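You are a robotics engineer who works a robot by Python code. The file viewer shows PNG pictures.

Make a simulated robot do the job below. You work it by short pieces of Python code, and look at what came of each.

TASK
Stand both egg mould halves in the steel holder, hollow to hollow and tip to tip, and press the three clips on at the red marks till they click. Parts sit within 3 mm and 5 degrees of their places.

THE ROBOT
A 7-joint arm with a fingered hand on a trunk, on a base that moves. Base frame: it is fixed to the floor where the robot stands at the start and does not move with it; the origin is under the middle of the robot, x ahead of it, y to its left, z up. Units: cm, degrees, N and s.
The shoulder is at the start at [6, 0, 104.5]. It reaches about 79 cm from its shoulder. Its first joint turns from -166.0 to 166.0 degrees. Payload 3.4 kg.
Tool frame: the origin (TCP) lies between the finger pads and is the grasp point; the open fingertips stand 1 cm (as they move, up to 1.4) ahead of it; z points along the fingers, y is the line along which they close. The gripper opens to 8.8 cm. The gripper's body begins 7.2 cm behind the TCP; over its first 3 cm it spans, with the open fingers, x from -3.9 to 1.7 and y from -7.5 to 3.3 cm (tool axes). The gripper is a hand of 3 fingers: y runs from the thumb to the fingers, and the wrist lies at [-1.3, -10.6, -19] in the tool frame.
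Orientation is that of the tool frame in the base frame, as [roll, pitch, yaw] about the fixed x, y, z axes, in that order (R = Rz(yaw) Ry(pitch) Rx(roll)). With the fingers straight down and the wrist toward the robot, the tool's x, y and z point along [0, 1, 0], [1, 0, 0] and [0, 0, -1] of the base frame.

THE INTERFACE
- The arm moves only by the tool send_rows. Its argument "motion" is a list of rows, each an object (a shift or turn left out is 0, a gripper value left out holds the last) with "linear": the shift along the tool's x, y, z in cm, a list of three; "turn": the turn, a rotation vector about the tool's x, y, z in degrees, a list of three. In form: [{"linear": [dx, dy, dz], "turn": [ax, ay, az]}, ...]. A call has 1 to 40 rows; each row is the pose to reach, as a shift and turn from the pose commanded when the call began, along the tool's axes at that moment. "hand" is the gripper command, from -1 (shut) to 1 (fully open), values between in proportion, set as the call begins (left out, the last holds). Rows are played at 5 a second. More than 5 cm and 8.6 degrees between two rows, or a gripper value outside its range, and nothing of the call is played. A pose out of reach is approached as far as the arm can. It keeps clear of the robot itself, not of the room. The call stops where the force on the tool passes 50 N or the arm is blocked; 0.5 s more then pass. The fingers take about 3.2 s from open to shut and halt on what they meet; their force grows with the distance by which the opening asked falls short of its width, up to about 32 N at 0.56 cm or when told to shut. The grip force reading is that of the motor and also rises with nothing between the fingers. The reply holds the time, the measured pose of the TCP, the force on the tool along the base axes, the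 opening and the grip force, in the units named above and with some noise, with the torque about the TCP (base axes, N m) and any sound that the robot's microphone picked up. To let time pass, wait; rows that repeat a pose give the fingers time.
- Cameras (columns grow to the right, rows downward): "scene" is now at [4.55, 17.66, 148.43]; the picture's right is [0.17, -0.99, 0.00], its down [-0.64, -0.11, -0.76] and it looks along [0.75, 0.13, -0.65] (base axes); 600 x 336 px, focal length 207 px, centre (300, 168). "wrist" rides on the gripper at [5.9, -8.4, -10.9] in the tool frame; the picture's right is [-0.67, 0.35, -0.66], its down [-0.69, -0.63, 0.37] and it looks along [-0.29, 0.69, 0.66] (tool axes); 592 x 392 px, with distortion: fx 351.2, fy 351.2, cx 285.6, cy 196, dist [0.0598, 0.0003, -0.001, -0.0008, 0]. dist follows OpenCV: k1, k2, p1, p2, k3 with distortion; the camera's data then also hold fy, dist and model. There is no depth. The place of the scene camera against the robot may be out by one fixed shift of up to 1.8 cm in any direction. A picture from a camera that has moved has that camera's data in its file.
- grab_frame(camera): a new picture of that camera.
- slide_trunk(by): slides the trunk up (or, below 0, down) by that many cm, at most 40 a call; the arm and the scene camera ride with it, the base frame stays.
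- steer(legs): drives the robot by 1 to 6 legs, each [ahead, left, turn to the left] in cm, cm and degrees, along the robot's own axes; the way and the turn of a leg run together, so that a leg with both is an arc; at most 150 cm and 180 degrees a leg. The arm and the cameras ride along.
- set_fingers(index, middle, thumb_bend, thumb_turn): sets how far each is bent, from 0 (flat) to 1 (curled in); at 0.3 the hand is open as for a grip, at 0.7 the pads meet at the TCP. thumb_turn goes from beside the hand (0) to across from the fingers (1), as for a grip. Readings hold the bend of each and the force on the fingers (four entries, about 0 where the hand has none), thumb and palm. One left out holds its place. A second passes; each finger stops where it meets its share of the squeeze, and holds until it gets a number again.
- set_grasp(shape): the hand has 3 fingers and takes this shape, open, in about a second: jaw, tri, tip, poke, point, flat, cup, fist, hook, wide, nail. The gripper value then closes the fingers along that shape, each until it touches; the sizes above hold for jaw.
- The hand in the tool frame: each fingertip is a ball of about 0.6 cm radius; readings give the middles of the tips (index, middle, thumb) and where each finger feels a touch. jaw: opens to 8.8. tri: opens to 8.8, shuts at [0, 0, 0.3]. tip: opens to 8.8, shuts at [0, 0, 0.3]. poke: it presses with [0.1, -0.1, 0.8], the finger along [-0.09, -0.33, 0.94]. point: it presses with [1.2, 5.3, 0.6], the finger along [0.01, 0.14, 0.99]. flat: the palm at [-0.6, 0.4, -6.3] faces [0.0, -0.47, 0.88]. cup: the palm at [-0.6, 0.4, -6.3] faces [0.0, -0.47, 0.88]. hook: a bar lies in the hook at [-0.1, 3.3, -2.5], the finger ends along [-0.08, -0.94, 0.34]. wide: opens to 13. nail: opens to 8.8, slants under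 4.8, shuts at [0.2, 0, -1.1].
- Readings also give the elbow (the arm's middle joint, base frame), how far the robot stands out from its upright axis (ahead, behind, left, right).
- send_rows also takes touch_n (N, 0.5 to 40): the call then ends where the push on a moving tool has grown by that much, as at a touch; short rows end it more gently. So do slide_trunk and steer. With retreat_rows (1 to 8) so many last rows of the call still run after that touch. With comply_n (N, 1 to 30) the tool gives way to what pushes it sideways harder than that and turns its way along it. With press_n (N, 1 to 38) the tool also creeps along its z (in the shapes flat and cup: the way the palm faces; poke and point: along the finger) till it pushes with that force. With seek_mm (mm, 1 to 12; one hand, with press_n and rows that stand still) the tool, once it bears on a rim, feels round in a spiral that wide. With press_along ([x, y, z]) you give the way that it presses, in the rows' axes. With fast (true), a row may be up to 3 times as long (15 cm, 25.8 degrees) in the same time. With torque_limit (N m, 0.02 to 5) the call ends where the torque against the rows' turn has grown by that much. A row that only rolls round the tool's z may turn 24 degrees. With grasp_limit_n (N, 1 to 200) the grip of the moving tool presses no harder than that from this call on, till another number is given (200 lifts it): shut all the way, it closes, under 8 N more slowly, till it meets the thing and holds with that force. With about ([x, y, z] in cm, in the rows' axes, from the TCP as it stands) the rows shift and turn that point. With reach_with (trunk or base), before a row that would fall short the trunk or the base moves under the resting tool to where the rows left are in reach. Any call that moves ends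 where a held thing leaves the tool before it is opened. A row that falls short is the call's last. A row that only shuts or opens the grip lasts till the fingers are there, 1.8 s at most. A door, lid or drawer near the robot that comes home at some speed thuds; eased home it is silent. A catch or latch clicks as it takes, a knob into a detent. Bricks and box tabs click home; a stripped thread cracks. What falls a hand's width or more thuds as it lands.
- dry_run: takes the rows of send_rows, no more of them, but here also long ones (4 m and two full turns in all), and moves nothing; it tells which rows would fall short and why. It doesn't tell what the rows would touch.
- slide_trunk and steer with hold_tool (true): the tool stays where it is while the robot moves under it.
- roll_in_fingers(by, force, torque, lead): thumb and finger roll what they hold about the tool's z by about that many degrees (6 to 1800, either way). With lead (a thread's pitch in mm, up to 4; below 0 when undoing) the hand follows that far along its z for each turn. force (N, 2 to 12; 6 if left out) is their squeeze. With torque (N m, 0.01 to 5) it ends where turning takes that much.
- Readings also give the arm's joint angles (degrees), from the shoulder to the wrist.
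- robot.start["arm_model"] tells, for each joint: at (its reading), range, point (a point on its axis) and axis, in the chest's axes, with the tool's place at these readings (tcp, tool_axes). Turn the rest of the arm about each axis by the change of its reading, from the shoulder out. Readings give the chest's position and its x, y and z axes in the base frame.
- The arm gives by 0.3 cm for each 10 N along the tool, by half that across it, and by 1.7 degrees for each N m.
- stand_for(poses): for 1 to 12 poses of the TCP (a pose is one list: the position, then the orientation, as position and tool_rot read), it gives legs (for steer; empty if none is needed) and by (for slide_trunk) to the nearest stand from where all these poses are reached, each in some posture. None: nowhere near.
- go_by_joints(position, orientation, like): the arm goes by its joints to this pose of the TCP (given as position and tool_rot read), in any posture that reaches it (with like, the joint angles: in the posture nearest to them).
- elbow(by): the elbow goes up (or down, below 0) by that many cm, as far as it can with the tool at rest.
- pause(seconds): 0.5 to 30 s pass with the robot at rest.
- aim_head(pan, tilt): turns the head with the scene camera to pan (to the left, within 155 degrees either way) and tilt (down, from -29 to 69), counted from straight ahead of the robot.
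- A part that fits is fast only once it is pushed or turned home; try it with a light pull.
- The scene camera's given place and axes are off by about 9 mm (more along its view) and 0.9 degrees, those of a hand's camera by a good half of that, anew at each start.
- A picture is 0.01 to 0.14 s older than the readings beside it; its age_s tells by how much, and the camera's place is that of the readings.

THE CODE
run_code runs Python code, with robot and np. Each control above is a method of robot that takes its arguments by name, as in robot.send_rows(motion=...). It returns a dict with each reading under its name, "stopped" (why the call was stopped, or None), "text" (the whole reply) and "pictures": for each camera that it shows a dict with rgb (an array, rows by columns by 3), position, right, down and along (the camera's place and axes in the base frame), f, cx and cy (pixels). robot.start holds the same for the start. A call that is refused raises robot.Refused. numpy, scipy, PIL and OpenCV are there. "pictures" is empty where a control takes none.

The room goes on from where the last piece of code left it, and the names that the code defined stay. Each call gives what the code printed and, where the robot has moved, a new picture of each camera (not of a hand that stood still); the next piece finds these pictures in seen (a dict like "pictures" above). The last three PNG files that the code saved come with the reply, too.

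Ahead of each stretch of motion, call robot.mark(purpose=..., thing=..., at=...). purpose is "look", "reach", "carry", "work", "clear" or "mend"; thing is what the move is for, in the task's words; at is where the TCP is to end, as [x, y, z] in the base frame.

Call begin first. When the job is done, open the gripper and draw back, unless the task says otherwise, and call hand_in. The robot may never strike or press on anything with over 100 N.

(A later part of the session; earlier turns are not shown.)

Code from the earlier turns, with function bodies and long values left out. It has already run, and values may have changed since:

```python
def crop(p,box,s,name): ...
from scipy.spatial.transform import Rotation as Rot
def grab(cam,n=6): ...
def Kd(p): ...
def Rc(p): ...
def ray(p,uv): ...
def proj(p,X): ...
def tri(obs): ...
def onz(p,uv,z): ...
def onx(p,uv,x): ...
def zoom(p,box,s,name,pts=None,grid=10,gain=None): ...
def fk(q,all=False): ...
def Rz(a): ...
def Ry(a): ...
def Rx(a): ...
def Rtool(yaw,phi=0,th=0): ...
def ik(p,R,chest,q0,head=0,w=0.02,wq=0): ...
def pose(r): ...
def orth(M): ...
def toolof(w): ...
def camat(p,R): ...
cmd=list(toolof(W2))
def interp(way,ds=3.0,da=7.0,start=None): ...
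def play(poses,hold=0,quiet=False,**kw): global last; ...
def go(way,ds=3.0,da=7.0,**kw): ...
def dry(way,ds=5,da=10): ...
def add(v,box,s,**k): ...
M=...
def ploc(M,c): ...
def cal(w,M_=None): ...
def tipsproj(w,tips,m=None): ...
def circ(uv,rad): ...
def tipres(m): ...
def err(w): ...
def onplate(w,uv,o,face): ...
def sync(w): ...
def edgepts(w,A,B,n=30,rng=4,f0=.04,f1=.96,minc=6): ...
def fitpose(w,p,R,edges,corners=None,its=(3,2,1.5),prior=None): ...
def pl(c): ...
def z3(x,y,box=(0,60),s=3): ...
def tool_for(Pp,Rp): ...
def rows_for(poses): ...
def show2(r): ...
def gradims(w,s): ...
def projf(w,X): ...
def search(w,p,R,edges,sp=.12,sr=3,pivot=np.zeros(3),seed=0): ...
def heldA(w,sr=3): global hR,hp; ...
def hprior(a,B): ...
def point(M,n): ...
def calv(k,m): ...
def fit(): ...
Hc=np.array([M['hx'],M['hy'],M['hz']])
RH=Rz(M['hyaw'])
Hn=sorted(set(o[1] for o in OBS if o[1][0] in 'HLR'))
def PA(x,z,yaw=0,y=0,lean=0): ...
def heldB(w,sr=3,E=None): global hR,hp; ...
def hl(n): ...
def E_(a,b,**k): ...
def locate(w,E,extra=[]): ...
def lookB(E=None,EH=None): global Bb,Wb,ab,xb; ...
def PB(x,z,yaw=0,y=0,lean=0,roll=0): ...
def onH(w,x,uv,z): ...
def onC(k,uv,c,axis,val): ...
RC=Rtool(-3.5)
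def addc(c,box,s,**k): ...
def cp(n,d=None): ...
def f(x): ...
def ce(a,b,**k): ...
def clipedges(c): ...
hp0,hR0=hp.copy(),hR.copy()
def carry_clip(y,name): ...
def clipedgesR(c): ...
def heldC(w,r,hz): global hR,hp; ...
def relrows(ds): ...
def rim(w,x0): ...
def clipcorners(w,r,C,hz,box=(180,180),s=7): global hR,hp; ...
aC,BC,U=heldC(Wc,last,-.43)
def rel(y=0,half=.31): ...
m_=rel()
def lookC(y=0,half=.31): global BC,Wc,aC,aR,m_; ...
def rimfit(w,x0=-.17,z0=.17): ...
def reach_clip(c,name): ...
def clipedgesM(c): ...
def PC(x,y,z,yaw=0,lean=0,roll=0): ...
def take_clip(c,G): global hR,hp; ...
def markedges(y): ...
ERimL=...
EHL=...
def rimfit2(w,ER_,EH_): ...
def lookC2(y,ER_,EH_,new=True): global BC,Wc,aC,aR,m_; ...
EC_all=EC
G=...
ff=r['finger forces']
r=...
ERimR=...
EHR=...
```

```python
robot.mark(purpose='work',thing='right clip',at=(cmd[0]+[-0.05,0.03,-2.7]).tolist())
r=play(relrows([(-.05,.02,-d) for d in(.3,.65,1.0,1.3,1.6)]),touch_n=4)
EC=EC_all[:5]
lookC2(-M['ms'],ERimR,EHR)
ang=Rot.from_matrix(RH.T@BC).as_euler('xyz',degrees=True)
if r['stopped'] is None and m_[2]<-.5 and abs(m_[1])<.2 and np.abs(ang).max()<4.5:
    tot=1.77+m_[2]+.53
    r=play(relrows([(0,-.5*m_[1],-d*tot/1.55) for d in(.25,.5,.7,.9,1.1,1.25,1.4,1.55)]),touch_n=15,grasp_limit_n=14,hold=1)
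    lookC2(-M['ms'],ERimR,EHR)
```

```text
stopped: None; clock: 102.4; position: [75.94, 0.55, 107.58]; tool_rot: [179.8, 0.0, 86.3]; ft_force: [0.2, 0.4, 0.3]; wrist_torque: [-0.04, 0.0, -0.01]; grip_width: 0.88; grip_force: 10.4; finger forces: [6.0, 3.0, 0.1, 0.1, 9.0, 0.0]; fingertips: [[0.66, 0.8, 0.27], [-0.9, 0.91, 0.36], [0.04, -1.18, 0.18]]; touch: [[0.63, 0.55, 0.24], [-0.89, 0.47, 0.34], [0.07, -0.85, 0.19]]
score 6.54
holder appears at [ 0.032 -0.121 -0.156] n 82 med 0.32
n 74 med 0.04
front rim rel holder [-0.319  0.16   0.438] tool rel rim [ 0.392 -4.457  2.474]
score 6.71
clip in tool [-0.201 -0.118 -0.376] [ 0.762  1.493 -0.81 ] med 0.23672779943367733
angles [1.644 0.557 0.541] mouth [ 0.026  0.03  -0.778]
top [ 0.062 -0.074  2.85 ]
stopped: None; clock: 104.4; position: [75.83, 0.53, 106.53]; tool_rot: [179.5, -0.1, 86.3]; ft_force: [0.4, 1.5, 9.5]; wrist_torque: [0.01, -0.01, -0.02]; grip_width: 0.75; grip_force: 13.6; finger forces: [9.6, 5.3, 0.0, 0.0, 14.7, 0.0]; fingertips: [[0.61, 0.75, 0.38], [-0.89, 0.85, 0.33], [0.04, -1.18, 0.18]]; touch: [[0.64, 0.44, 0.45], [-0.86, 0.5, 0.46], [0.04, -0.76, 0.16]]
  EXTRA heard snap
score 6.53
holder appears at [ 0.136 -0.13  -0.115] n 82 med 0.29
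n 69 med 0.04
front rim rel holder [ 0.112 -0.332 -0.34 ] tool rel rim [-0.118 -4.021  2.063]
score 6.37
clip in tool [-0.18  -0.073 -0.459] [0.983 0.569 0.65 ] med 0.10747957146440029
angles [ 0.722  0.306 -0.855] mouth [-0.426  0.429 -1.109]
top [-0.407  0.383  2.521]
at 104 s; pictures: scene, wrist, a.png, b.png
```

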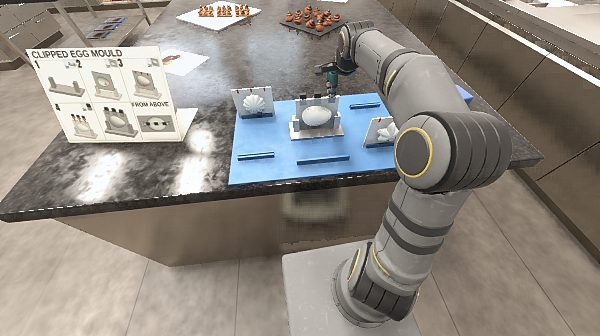

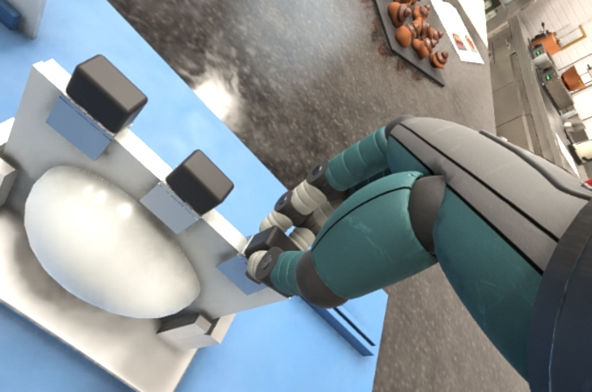

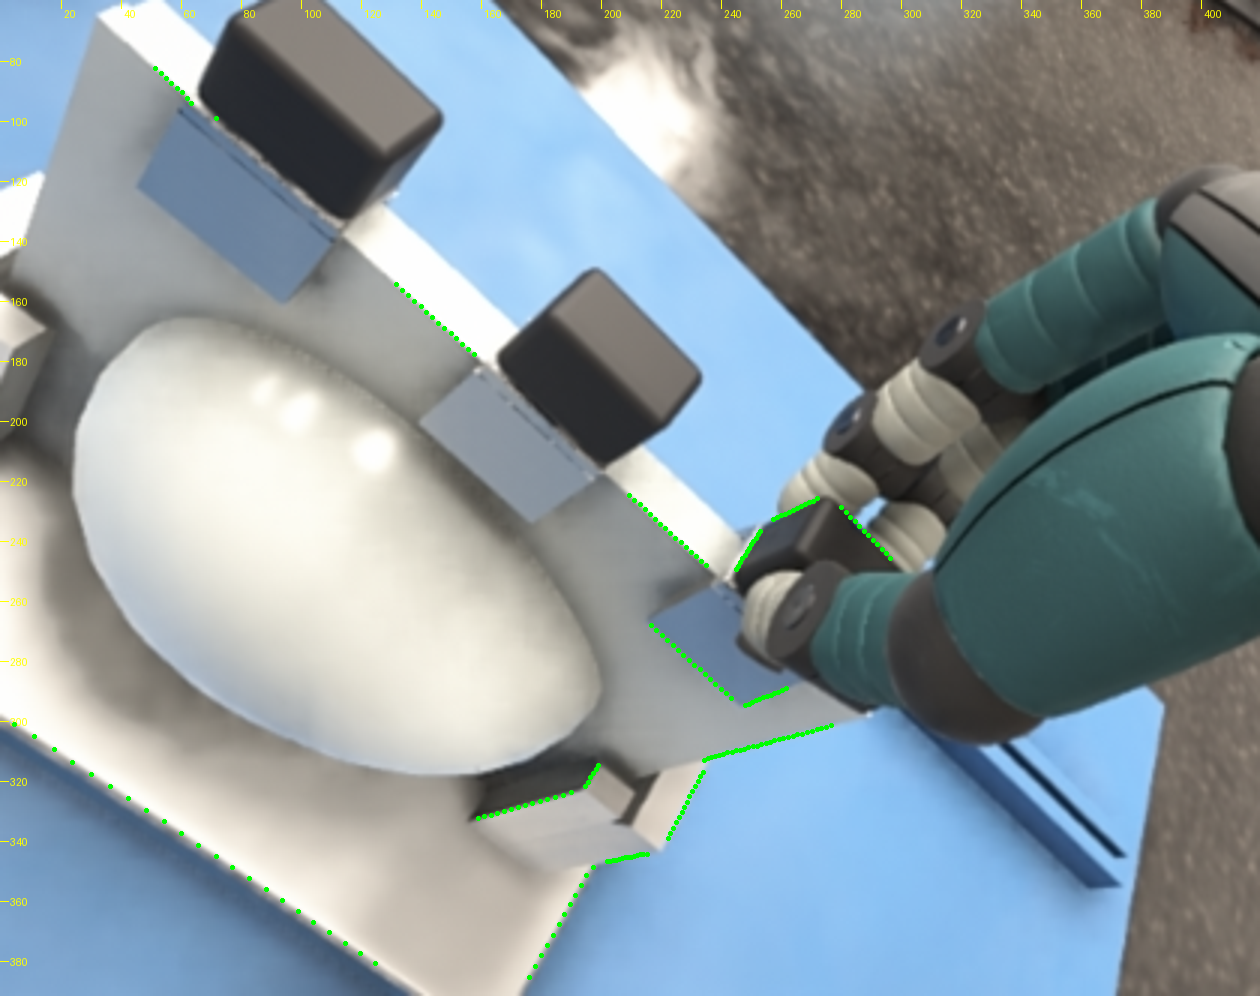

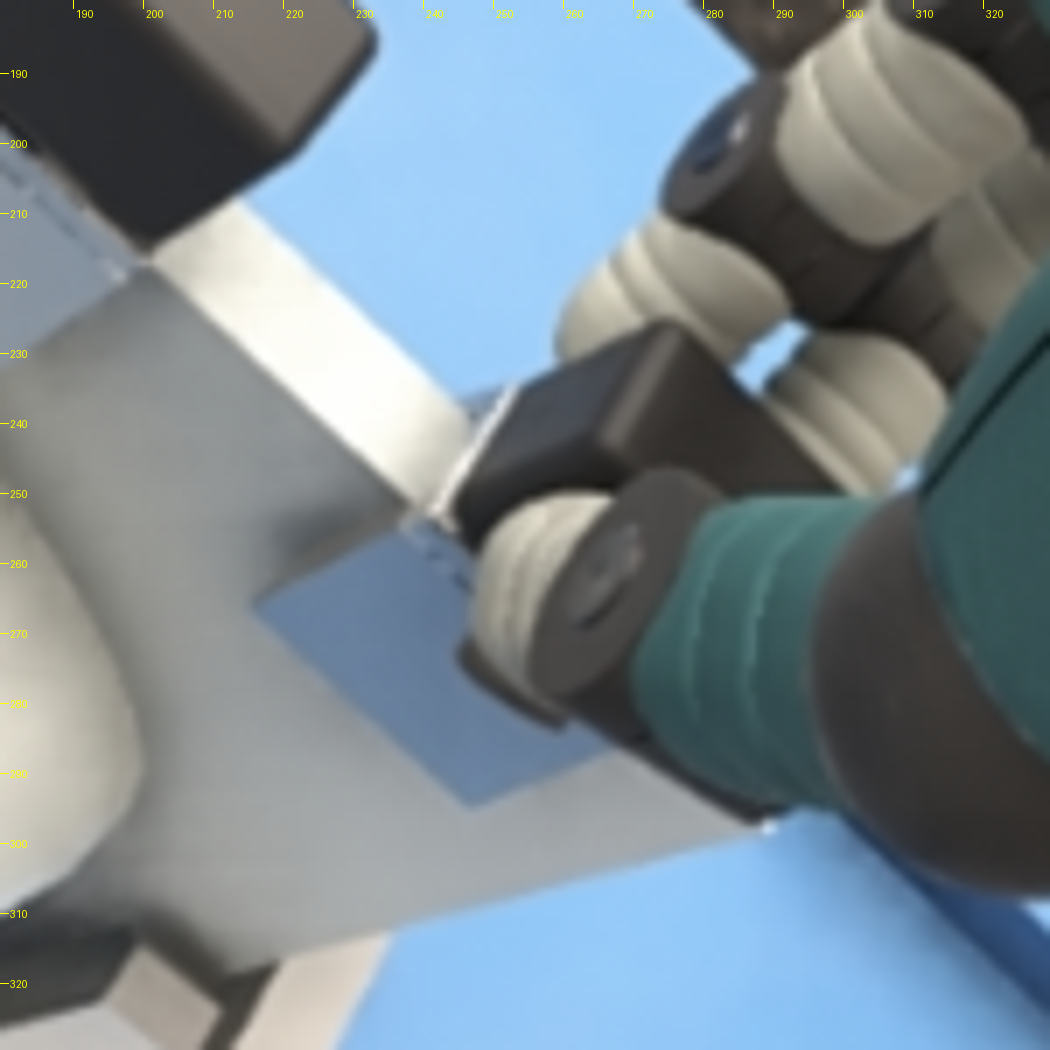

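```python
def rimfit2(w,ER_,EH_,o=(-.27,.12,.4)):
    x,UH=locate(w,EH_)
    a,B,U=fitpose(cal(w),Hc+x+RH@[o[0],o[1],M['h']+o[2]],RH,ER_,its=(7,4,2,1.5),prior=lambda a,B:Rot.from_matrix(B@RH.T).as_rotvec(degrees=True)/.02)
    print('front rim rel holder',RH.T@(a-Hc-x)-[0,0,M['h']],'tool rel rim',RH.T@(toolof(w)[0]-a));return a,np.r_[U,UH]
lookC2(-M['ms'],ERimR,EHR,False)
r=play(relrows([(0,0,.35),(0,0,.62),(0,0,.82)]),hold=2,grasp_limit_n=10)
lookC2(-M['ms'],ERimR,EHR)
```

```text
score 6.53
holder appears at [ 0.136 -0.13  -0.115] n 82 med 0.29
n 102 med 0.04
front rim rel holder [-0.314  0.07   0.283] tool rel rim [ 0.308 -4.423  1.44 ]
score 6.4
clip in tool [-0.164 -0.109 -0.502] [0.761 0.649 0.551] med 0.09025863675591944
angles [ 0.803  0.083 -0.758] mouth [-0.022  0.049 -1.689]
top [-0.018 -0.002  1.94 ]
stopped: None; clock: 105.6; position: [75.9, 0.32, 106.67]; tool_rot: [179.8, -0.1, 86.3]; ft_force: [-0.5, 0.4, -2.3]; mean force: [0.2, 0.98, -2.31]; wrist_torque: [-0.01, 0.01, 0.03]; grip_width: 0.81; grip_force: 10.8; finger forces: [5.6, 3.6, 0.1, 0.0, 9.4, 0.0]; fingertips: [[0.52, 0.78, 0.32], [-0.89, 0.85, 0.33], [0.04, -1.18, 0.18]]; touch: [[0.62, 0.52, 0.26], [-0.94, 0.38, 0.37], [0.09, -0.81, 0.26]]
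score 6.77
holder appears at [ 0.008 -0.024 -0.116] n 83 med 0.28
n 102 med 0.06
front rim rel holder [-0.33  -0.013  0.326] tool rel rim [ 0.338 -4.409  1.595]
score 6.56
clip in tool [-0.158 -0.2   -0.435] [-0.123  0.808  0.237] med 0.08403277898635758
angles [ 0.972 -0.252 -0.426] mouth [-0.057  0.079 -1.6  ]
top [-0.073  0.017  2.029]
at 106 s; pictures: scene, wrist, a.png, b.png
```

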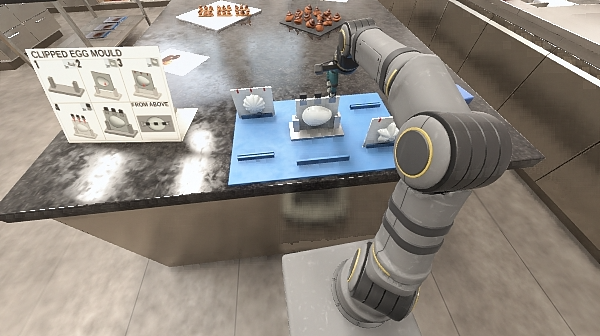

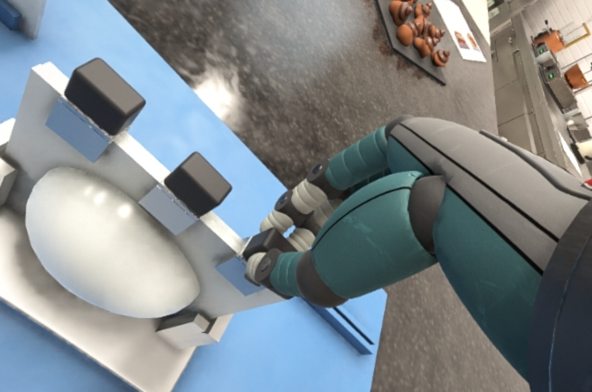

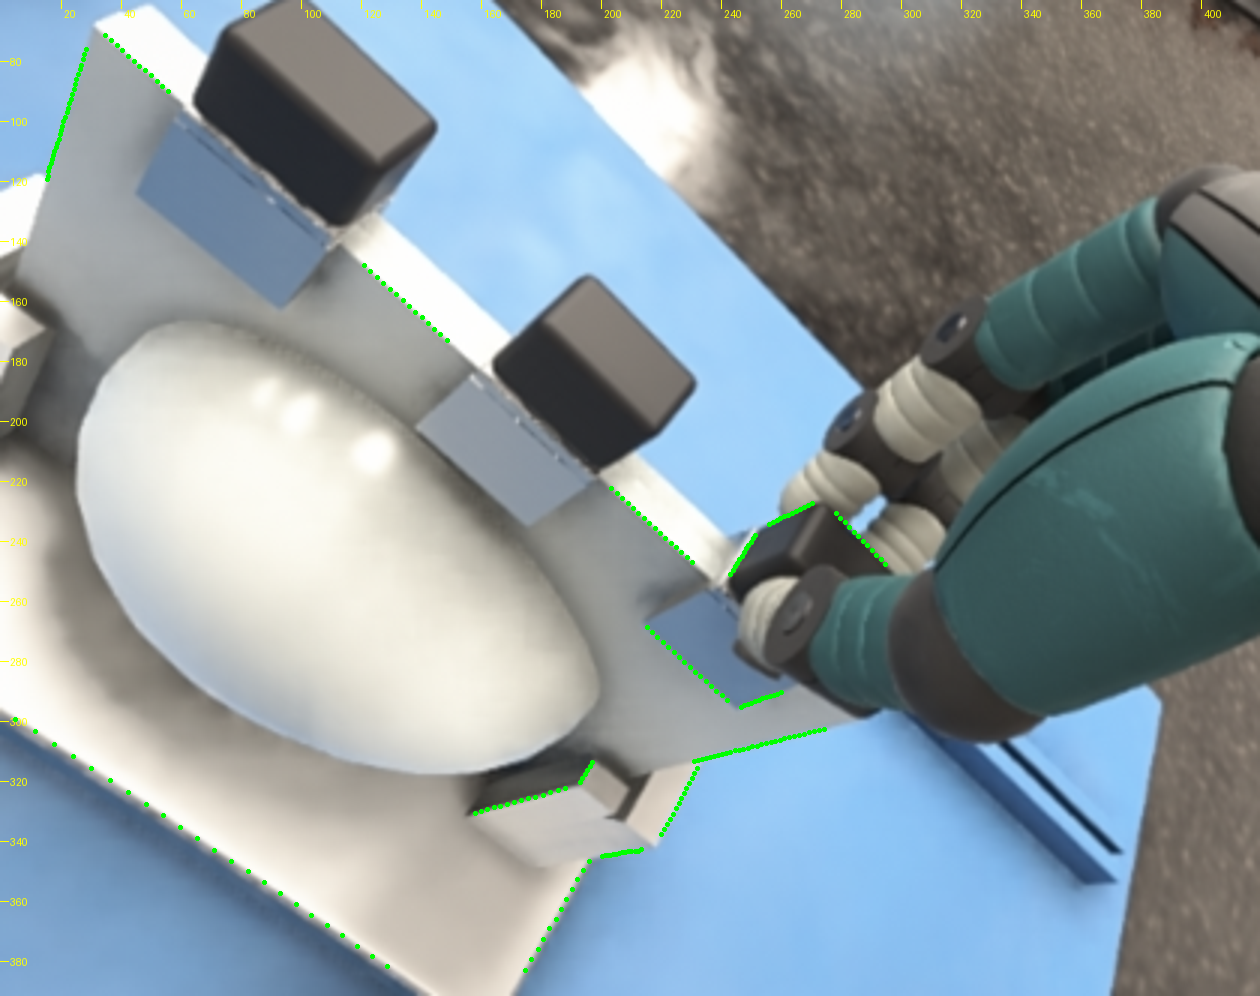

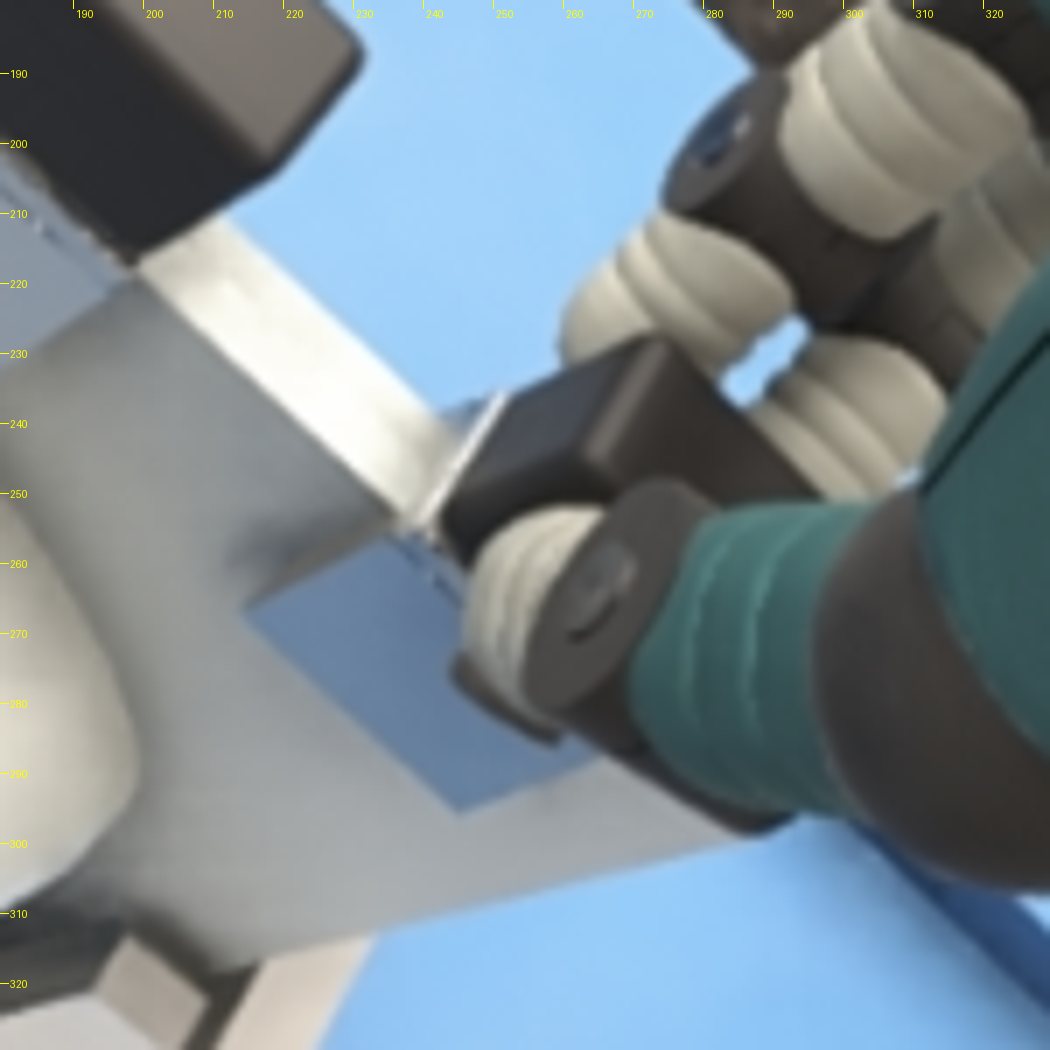

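```python
r=play(relrows([(0.02,0,-.25),(0.04,0,-.48)]),hold=1)
robot.mark(purpose='clear',thing='right clip',at=[65,0,115])
r=play([tuple(cmd)],hand=-0.3)
W32=grab('wrist',10)
r=play(relrows([(0,0,.8),(0,0,2),(-.6,0,3.4)]))
W33=grab('wrist',12)
aR,U2=rimfit2(W33,ERimR,EHR)
c33=cal(W33);Us=[U2]
for y,E in((M['ms'],[ce('tBL','tBR'),ce('tBR','tFR'),ce('tBL','tFL'),ce('tFL','bFL'),ce('bFL','bFR'),ce('lFL','lFR'),ce('lFL','uFL'),ce('lFR','uFR')]),
           (0,[ce('tBL','tBR'),ce('tBR','tFR'),ce('tBL','tFL'),ce('tFL','bFL'),ce('bFL','bFR'),ce('tFR','bFR'),ce('lFR','uFR')]),
           (-M['ms'],[ce('tBL','tBR'),ce('tBL','bBL'),ce('bFL','bBL'),ce('bFL','bFR'),ce('lFL','lFR'),ce('lFR','uFR')])):
    a0=aR+RH@[.2,y,1.87]
    a,B,U=fitpose(c33,a0,RH,E,its=(4,3,2),prior=lambda a,B:np.r_[(RH.T@(a+B@[0,0,-2.7]-a0))[0]/.002,Rot.from_matrix(B@RH.T).as_rotvec(degrees=True)/3])
    Us.append(U);print('clip',round(y,1),RH.T@(a-a0),Rot.from_matrix(RH.T@B).as_euler('xyz',degrees=True))
zoom(W33,(0,60,330,392),3,'a.png',grid=20,pts=proj(c33,[aR+RH@(np.array([.2,y,1.87])+cp(n)) for y in(M['ms'],0,-M['ms']) for n in('tBL','tBR','bFL','bFR','lFL','lFR')]))
zoom(W32,(0,30,330,392),3,'b.png',grid=20)
```

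```text
stopped: None; clock: 106.5; position: [75.94, 0.45, 106.34]; tool_rot: [179.6, -0.1, 86.4]; ft_force: [-0.2, 0.9, 4.3]; wrist_torque: [-0.02, 0.02, 0.02]; grip_width: 0.84; grip_force: 10.0; finger forces: [6.2, 3.9, 0.0, 0.1, 10.0, 0.1]; fingertips: [[0.39, 0.87, 0.3], [-0.9, 0.83, 0.36], [0.04, -1.18, 0.18]]; touch: [[0.34, 0.52, 0.31], [-0.96, 0.41, 0.41], [0.03, -0.8, 0.16]]
stopped: None; clock: 108.2; position: [75.96, 0.45, 106.35]; tool_rot: [179.7, -0.1, 86.3]; ft_force: [-0.7, 0.7, -0.2]; mean force: [0.3, 0.6, 0.66]; wrist_torque: [-0.01, -0.01, -0.02]; grip_width: 2.96; grip_force: 0.0; finger forces: [0.0, 0.0, 0.0, 0.0, 0.0, 0.0]; fingertips: [[0.49, 2.21, 0.42], [-0.86, 2.21, 0.36], [-0.01, -2.18, 0.16]]
stopped: None; clock: 109.4; position: [75.42, 0.49, 109.56]; tool_rot: [179.6, -0.1, 86.3]; ft_force: [0.3, 0.6, 0.3]; wrist_torque: [-0.01, 0.0, -0.01]; grip_width: 2.99; grip_force: 0.1; finger forces: [0.0, 0.0, 0.1, 0.0, 0.0, 0.1]; fingertips: [[0.49, 2.21, 0.42], [-0.86, 2.21, 0.36], [-0.01, -2.18, 0.16]]
score 6.94
holder appears at [ 0.066 -0.043 -0.037] n 84 med 0.31
n 101 med 0.11
front rim rel holder [-0.245 -0.025  0.353] tool rel rim [-0.16  -4.358  4.48 ]
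n 89 med 0.17
clip 4.6 [0.023 0.046 0.087] [-1.344  0.51   0.53 ]
n 74 med 0.1
clip 0 [-0.458  0.092  0.627] [-0.463 -9.786 -1.351]
n 72 med 0.09
clip -4.6 [ 0.017 -0.005  0.005] [ 1.004  0.371 -0.794]
at 109 s; pictures: scene, wrist, a.png, b.png
```

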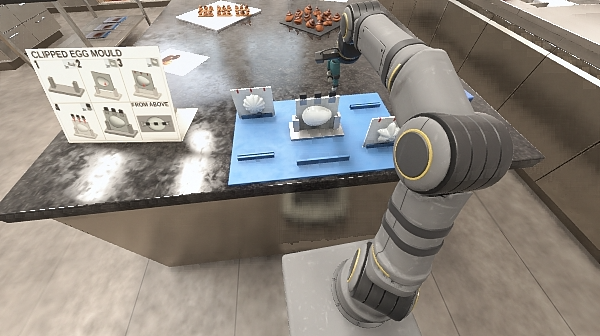

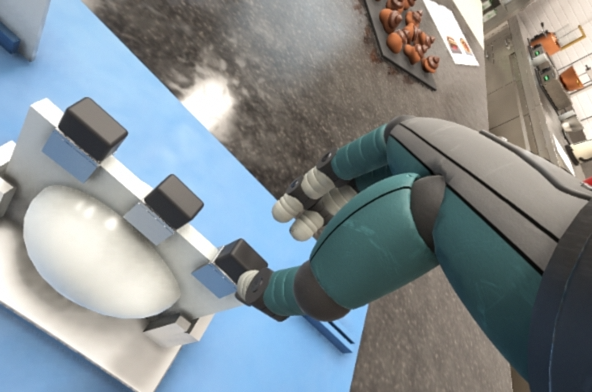

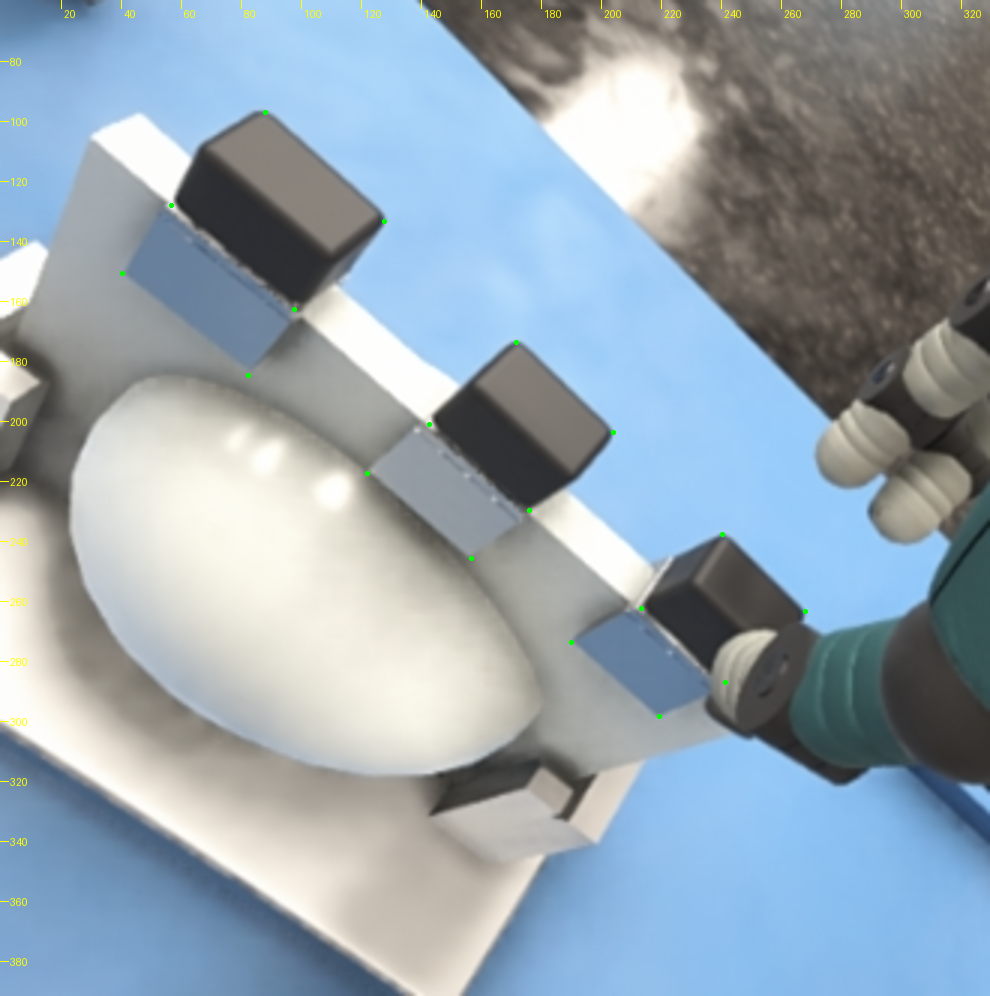

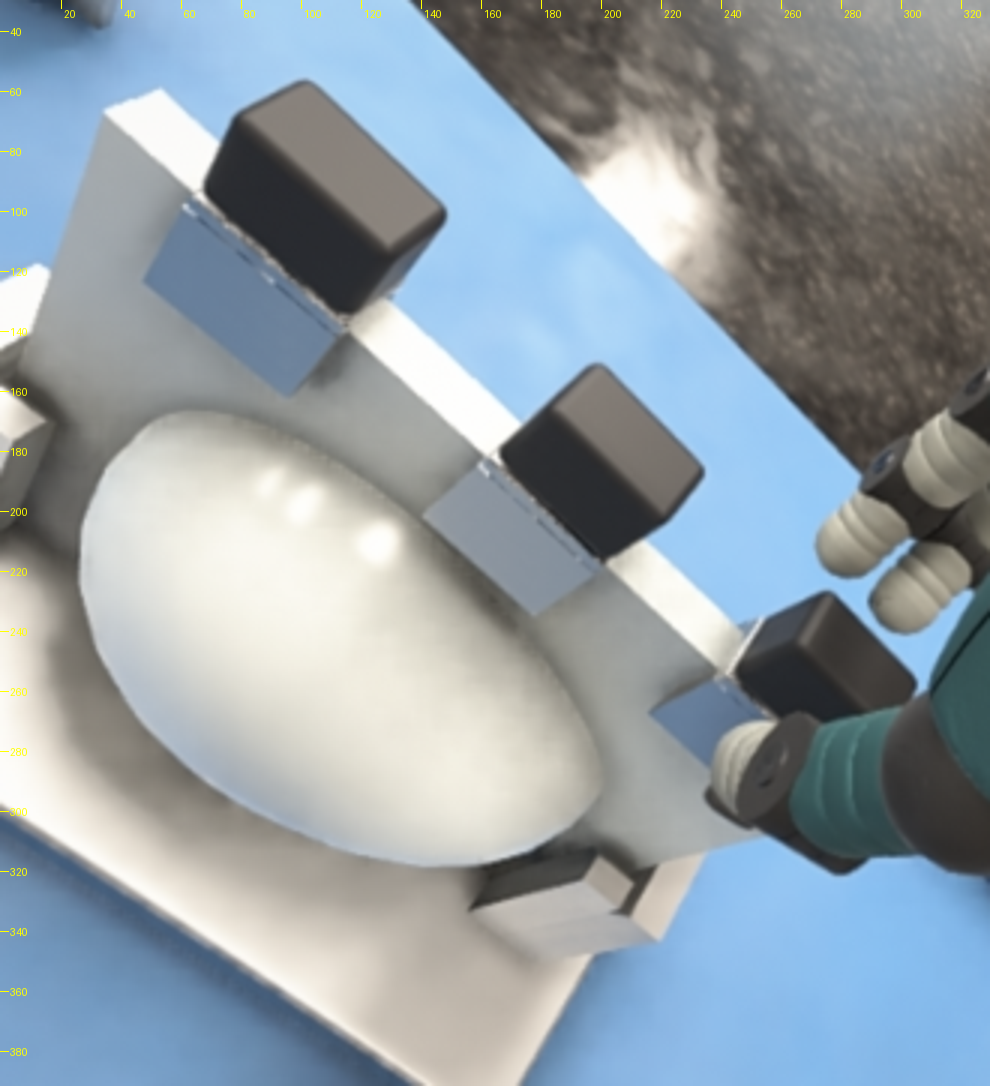

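```python
a0=aR+RH@[.2,0,1.87]
a,B,U=fitpose(c33,a0,RH,[ce('tBL','tBR'),ce('tBR','tFR'),ce('tBL','tFL'),ce('tFL','bFL'),ce('bFL','bFR'),ce('tFR','bFR'),ce('lFR','uFR'),ce('lFL','uFL'),ce('lFL','lFR',f0=.4)],its=(2,2),prior=lambda a,B:np.r_[np.repeat((RH.T@(a+B@[0,0,-2.7]-a0))[0]/.1,30),Rot.from_matrix(B@RH.T).as_rotvec(degrees=True)/10])
print('middle',RH.T@(a-a0),Rot.from_matrix(RH.T@B).as_euler('xyz',degrees=True))
robot.mark(purpose='clear',thing='clipped egg mould',at=[60,-4,118])
r=go([(cmd[0]+[-2,-.3,2.2],RC),([60,-4,118],RC)],hand=1,hold=3)
S34=grab('scene',10);W34=grab('wrist',10)
zoom(S34,(210,70,440,200),5,'a.png',grid=0)
zoom(W34,(0,0,400,392),3,'b.png',grid=0,pts=proj(cal(W34),[point(M,n) for n in ['S_tlm','S_trm','H_FL','H_FR','H_BR','R_FOT','L_FOT']]))
```

```text
n 78 med 0.07
middle [ 0.045 -0.026  0.034] [ 1.235  0.932 -0.508]
stopped: None; clock: 111.8; position: [59.95, -4.0, 117.93]; tool_rot: [179.8, -0.1, 86.5]; ft_force: [-0.3, -0.3, -0.9]; mean force: [-0.15, 0.15, 0.15]; wrist_torque: [-0.04, -0.01, -0.01]; grip_width: 8.52; grip_force: 0.0; finger forces: [0.0, 0.1, 0.0, 0.0, 0.0, 0.0]; fingertips: [[0.49, 4.91, 0.19], [-0.96, 4.95, 0.28], [0.02, -4.88, 0.05]]
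at 112 s; pictures: scene, wrist, a.png, b.png
```

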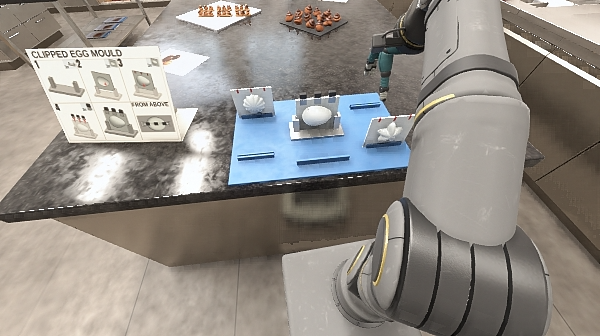

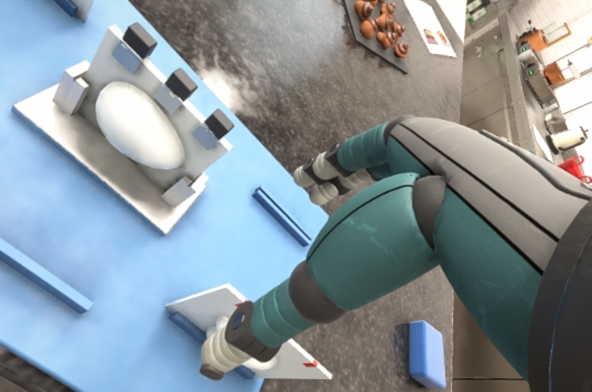

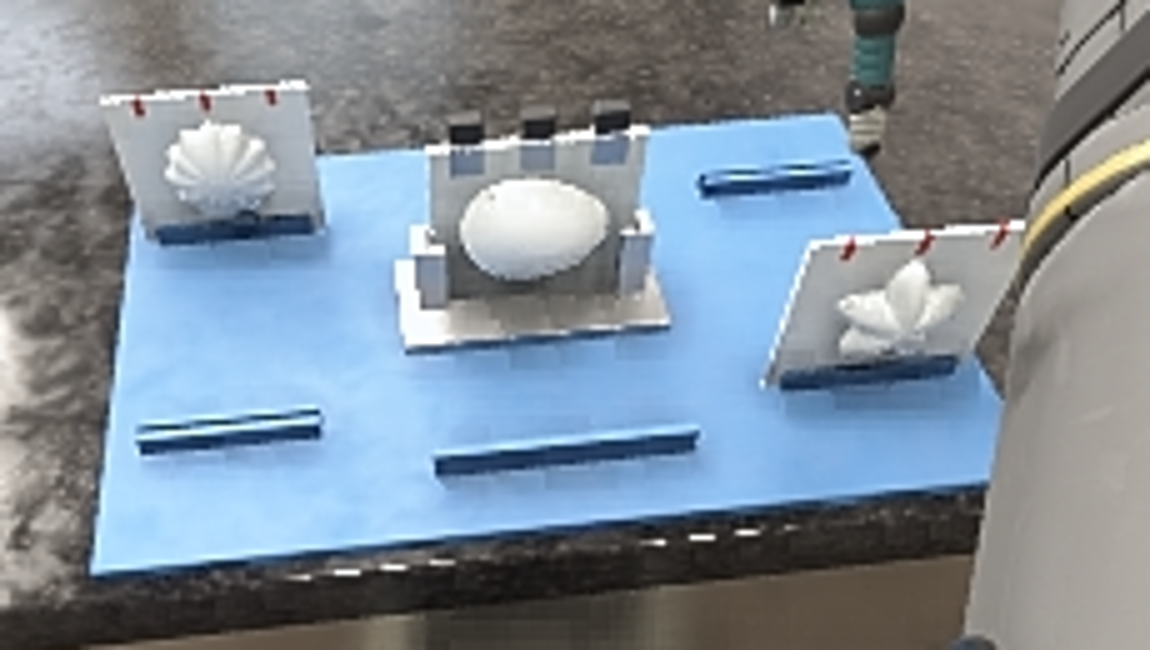

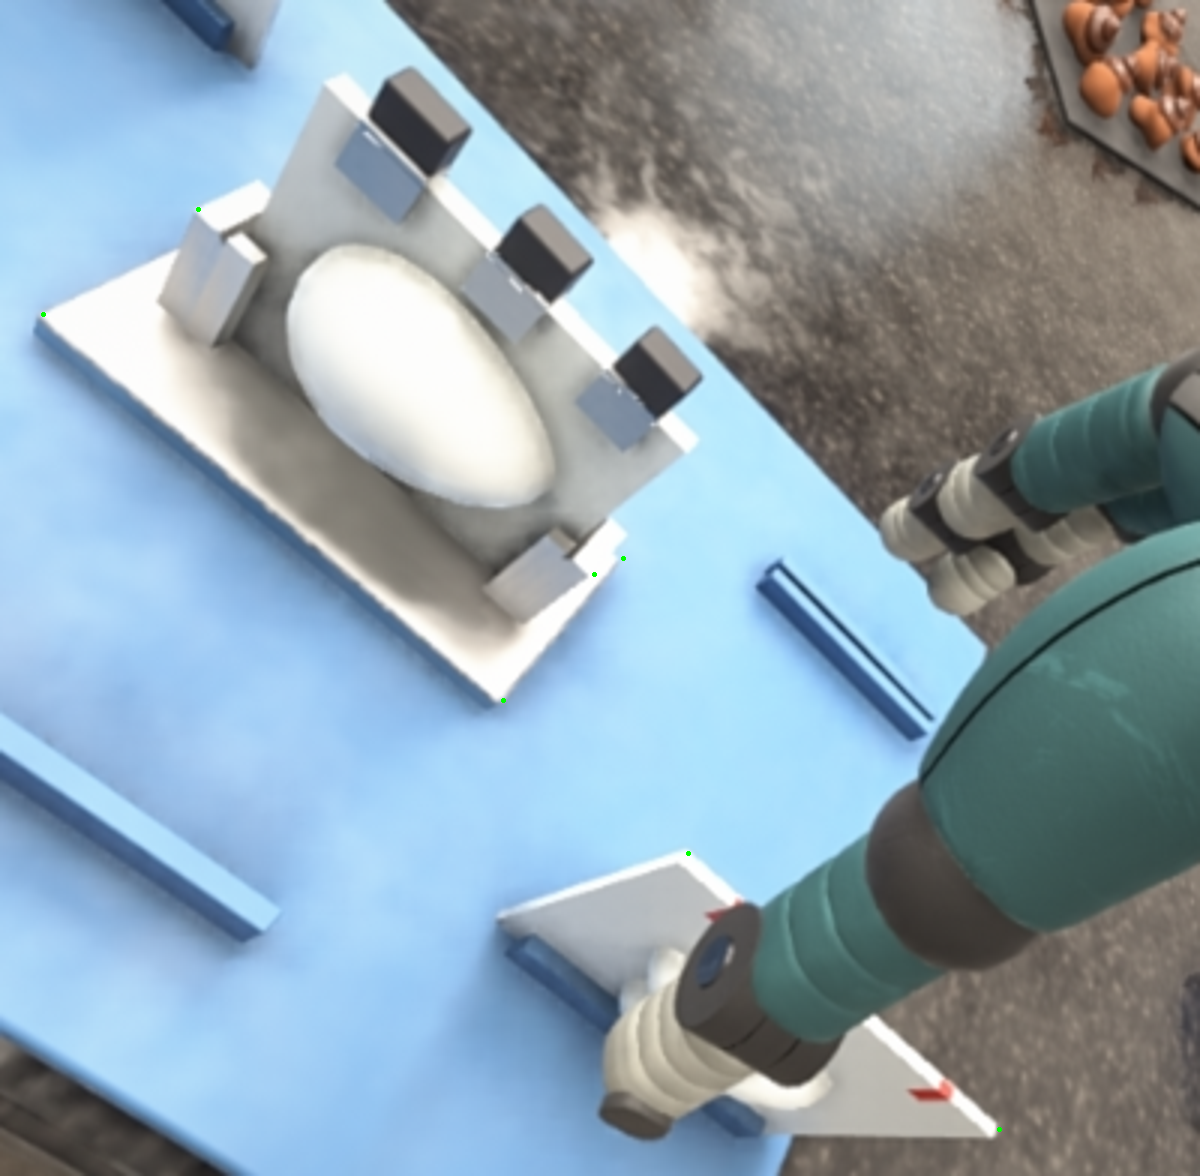

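Request:
hand_in()

```text
Handed in.
```

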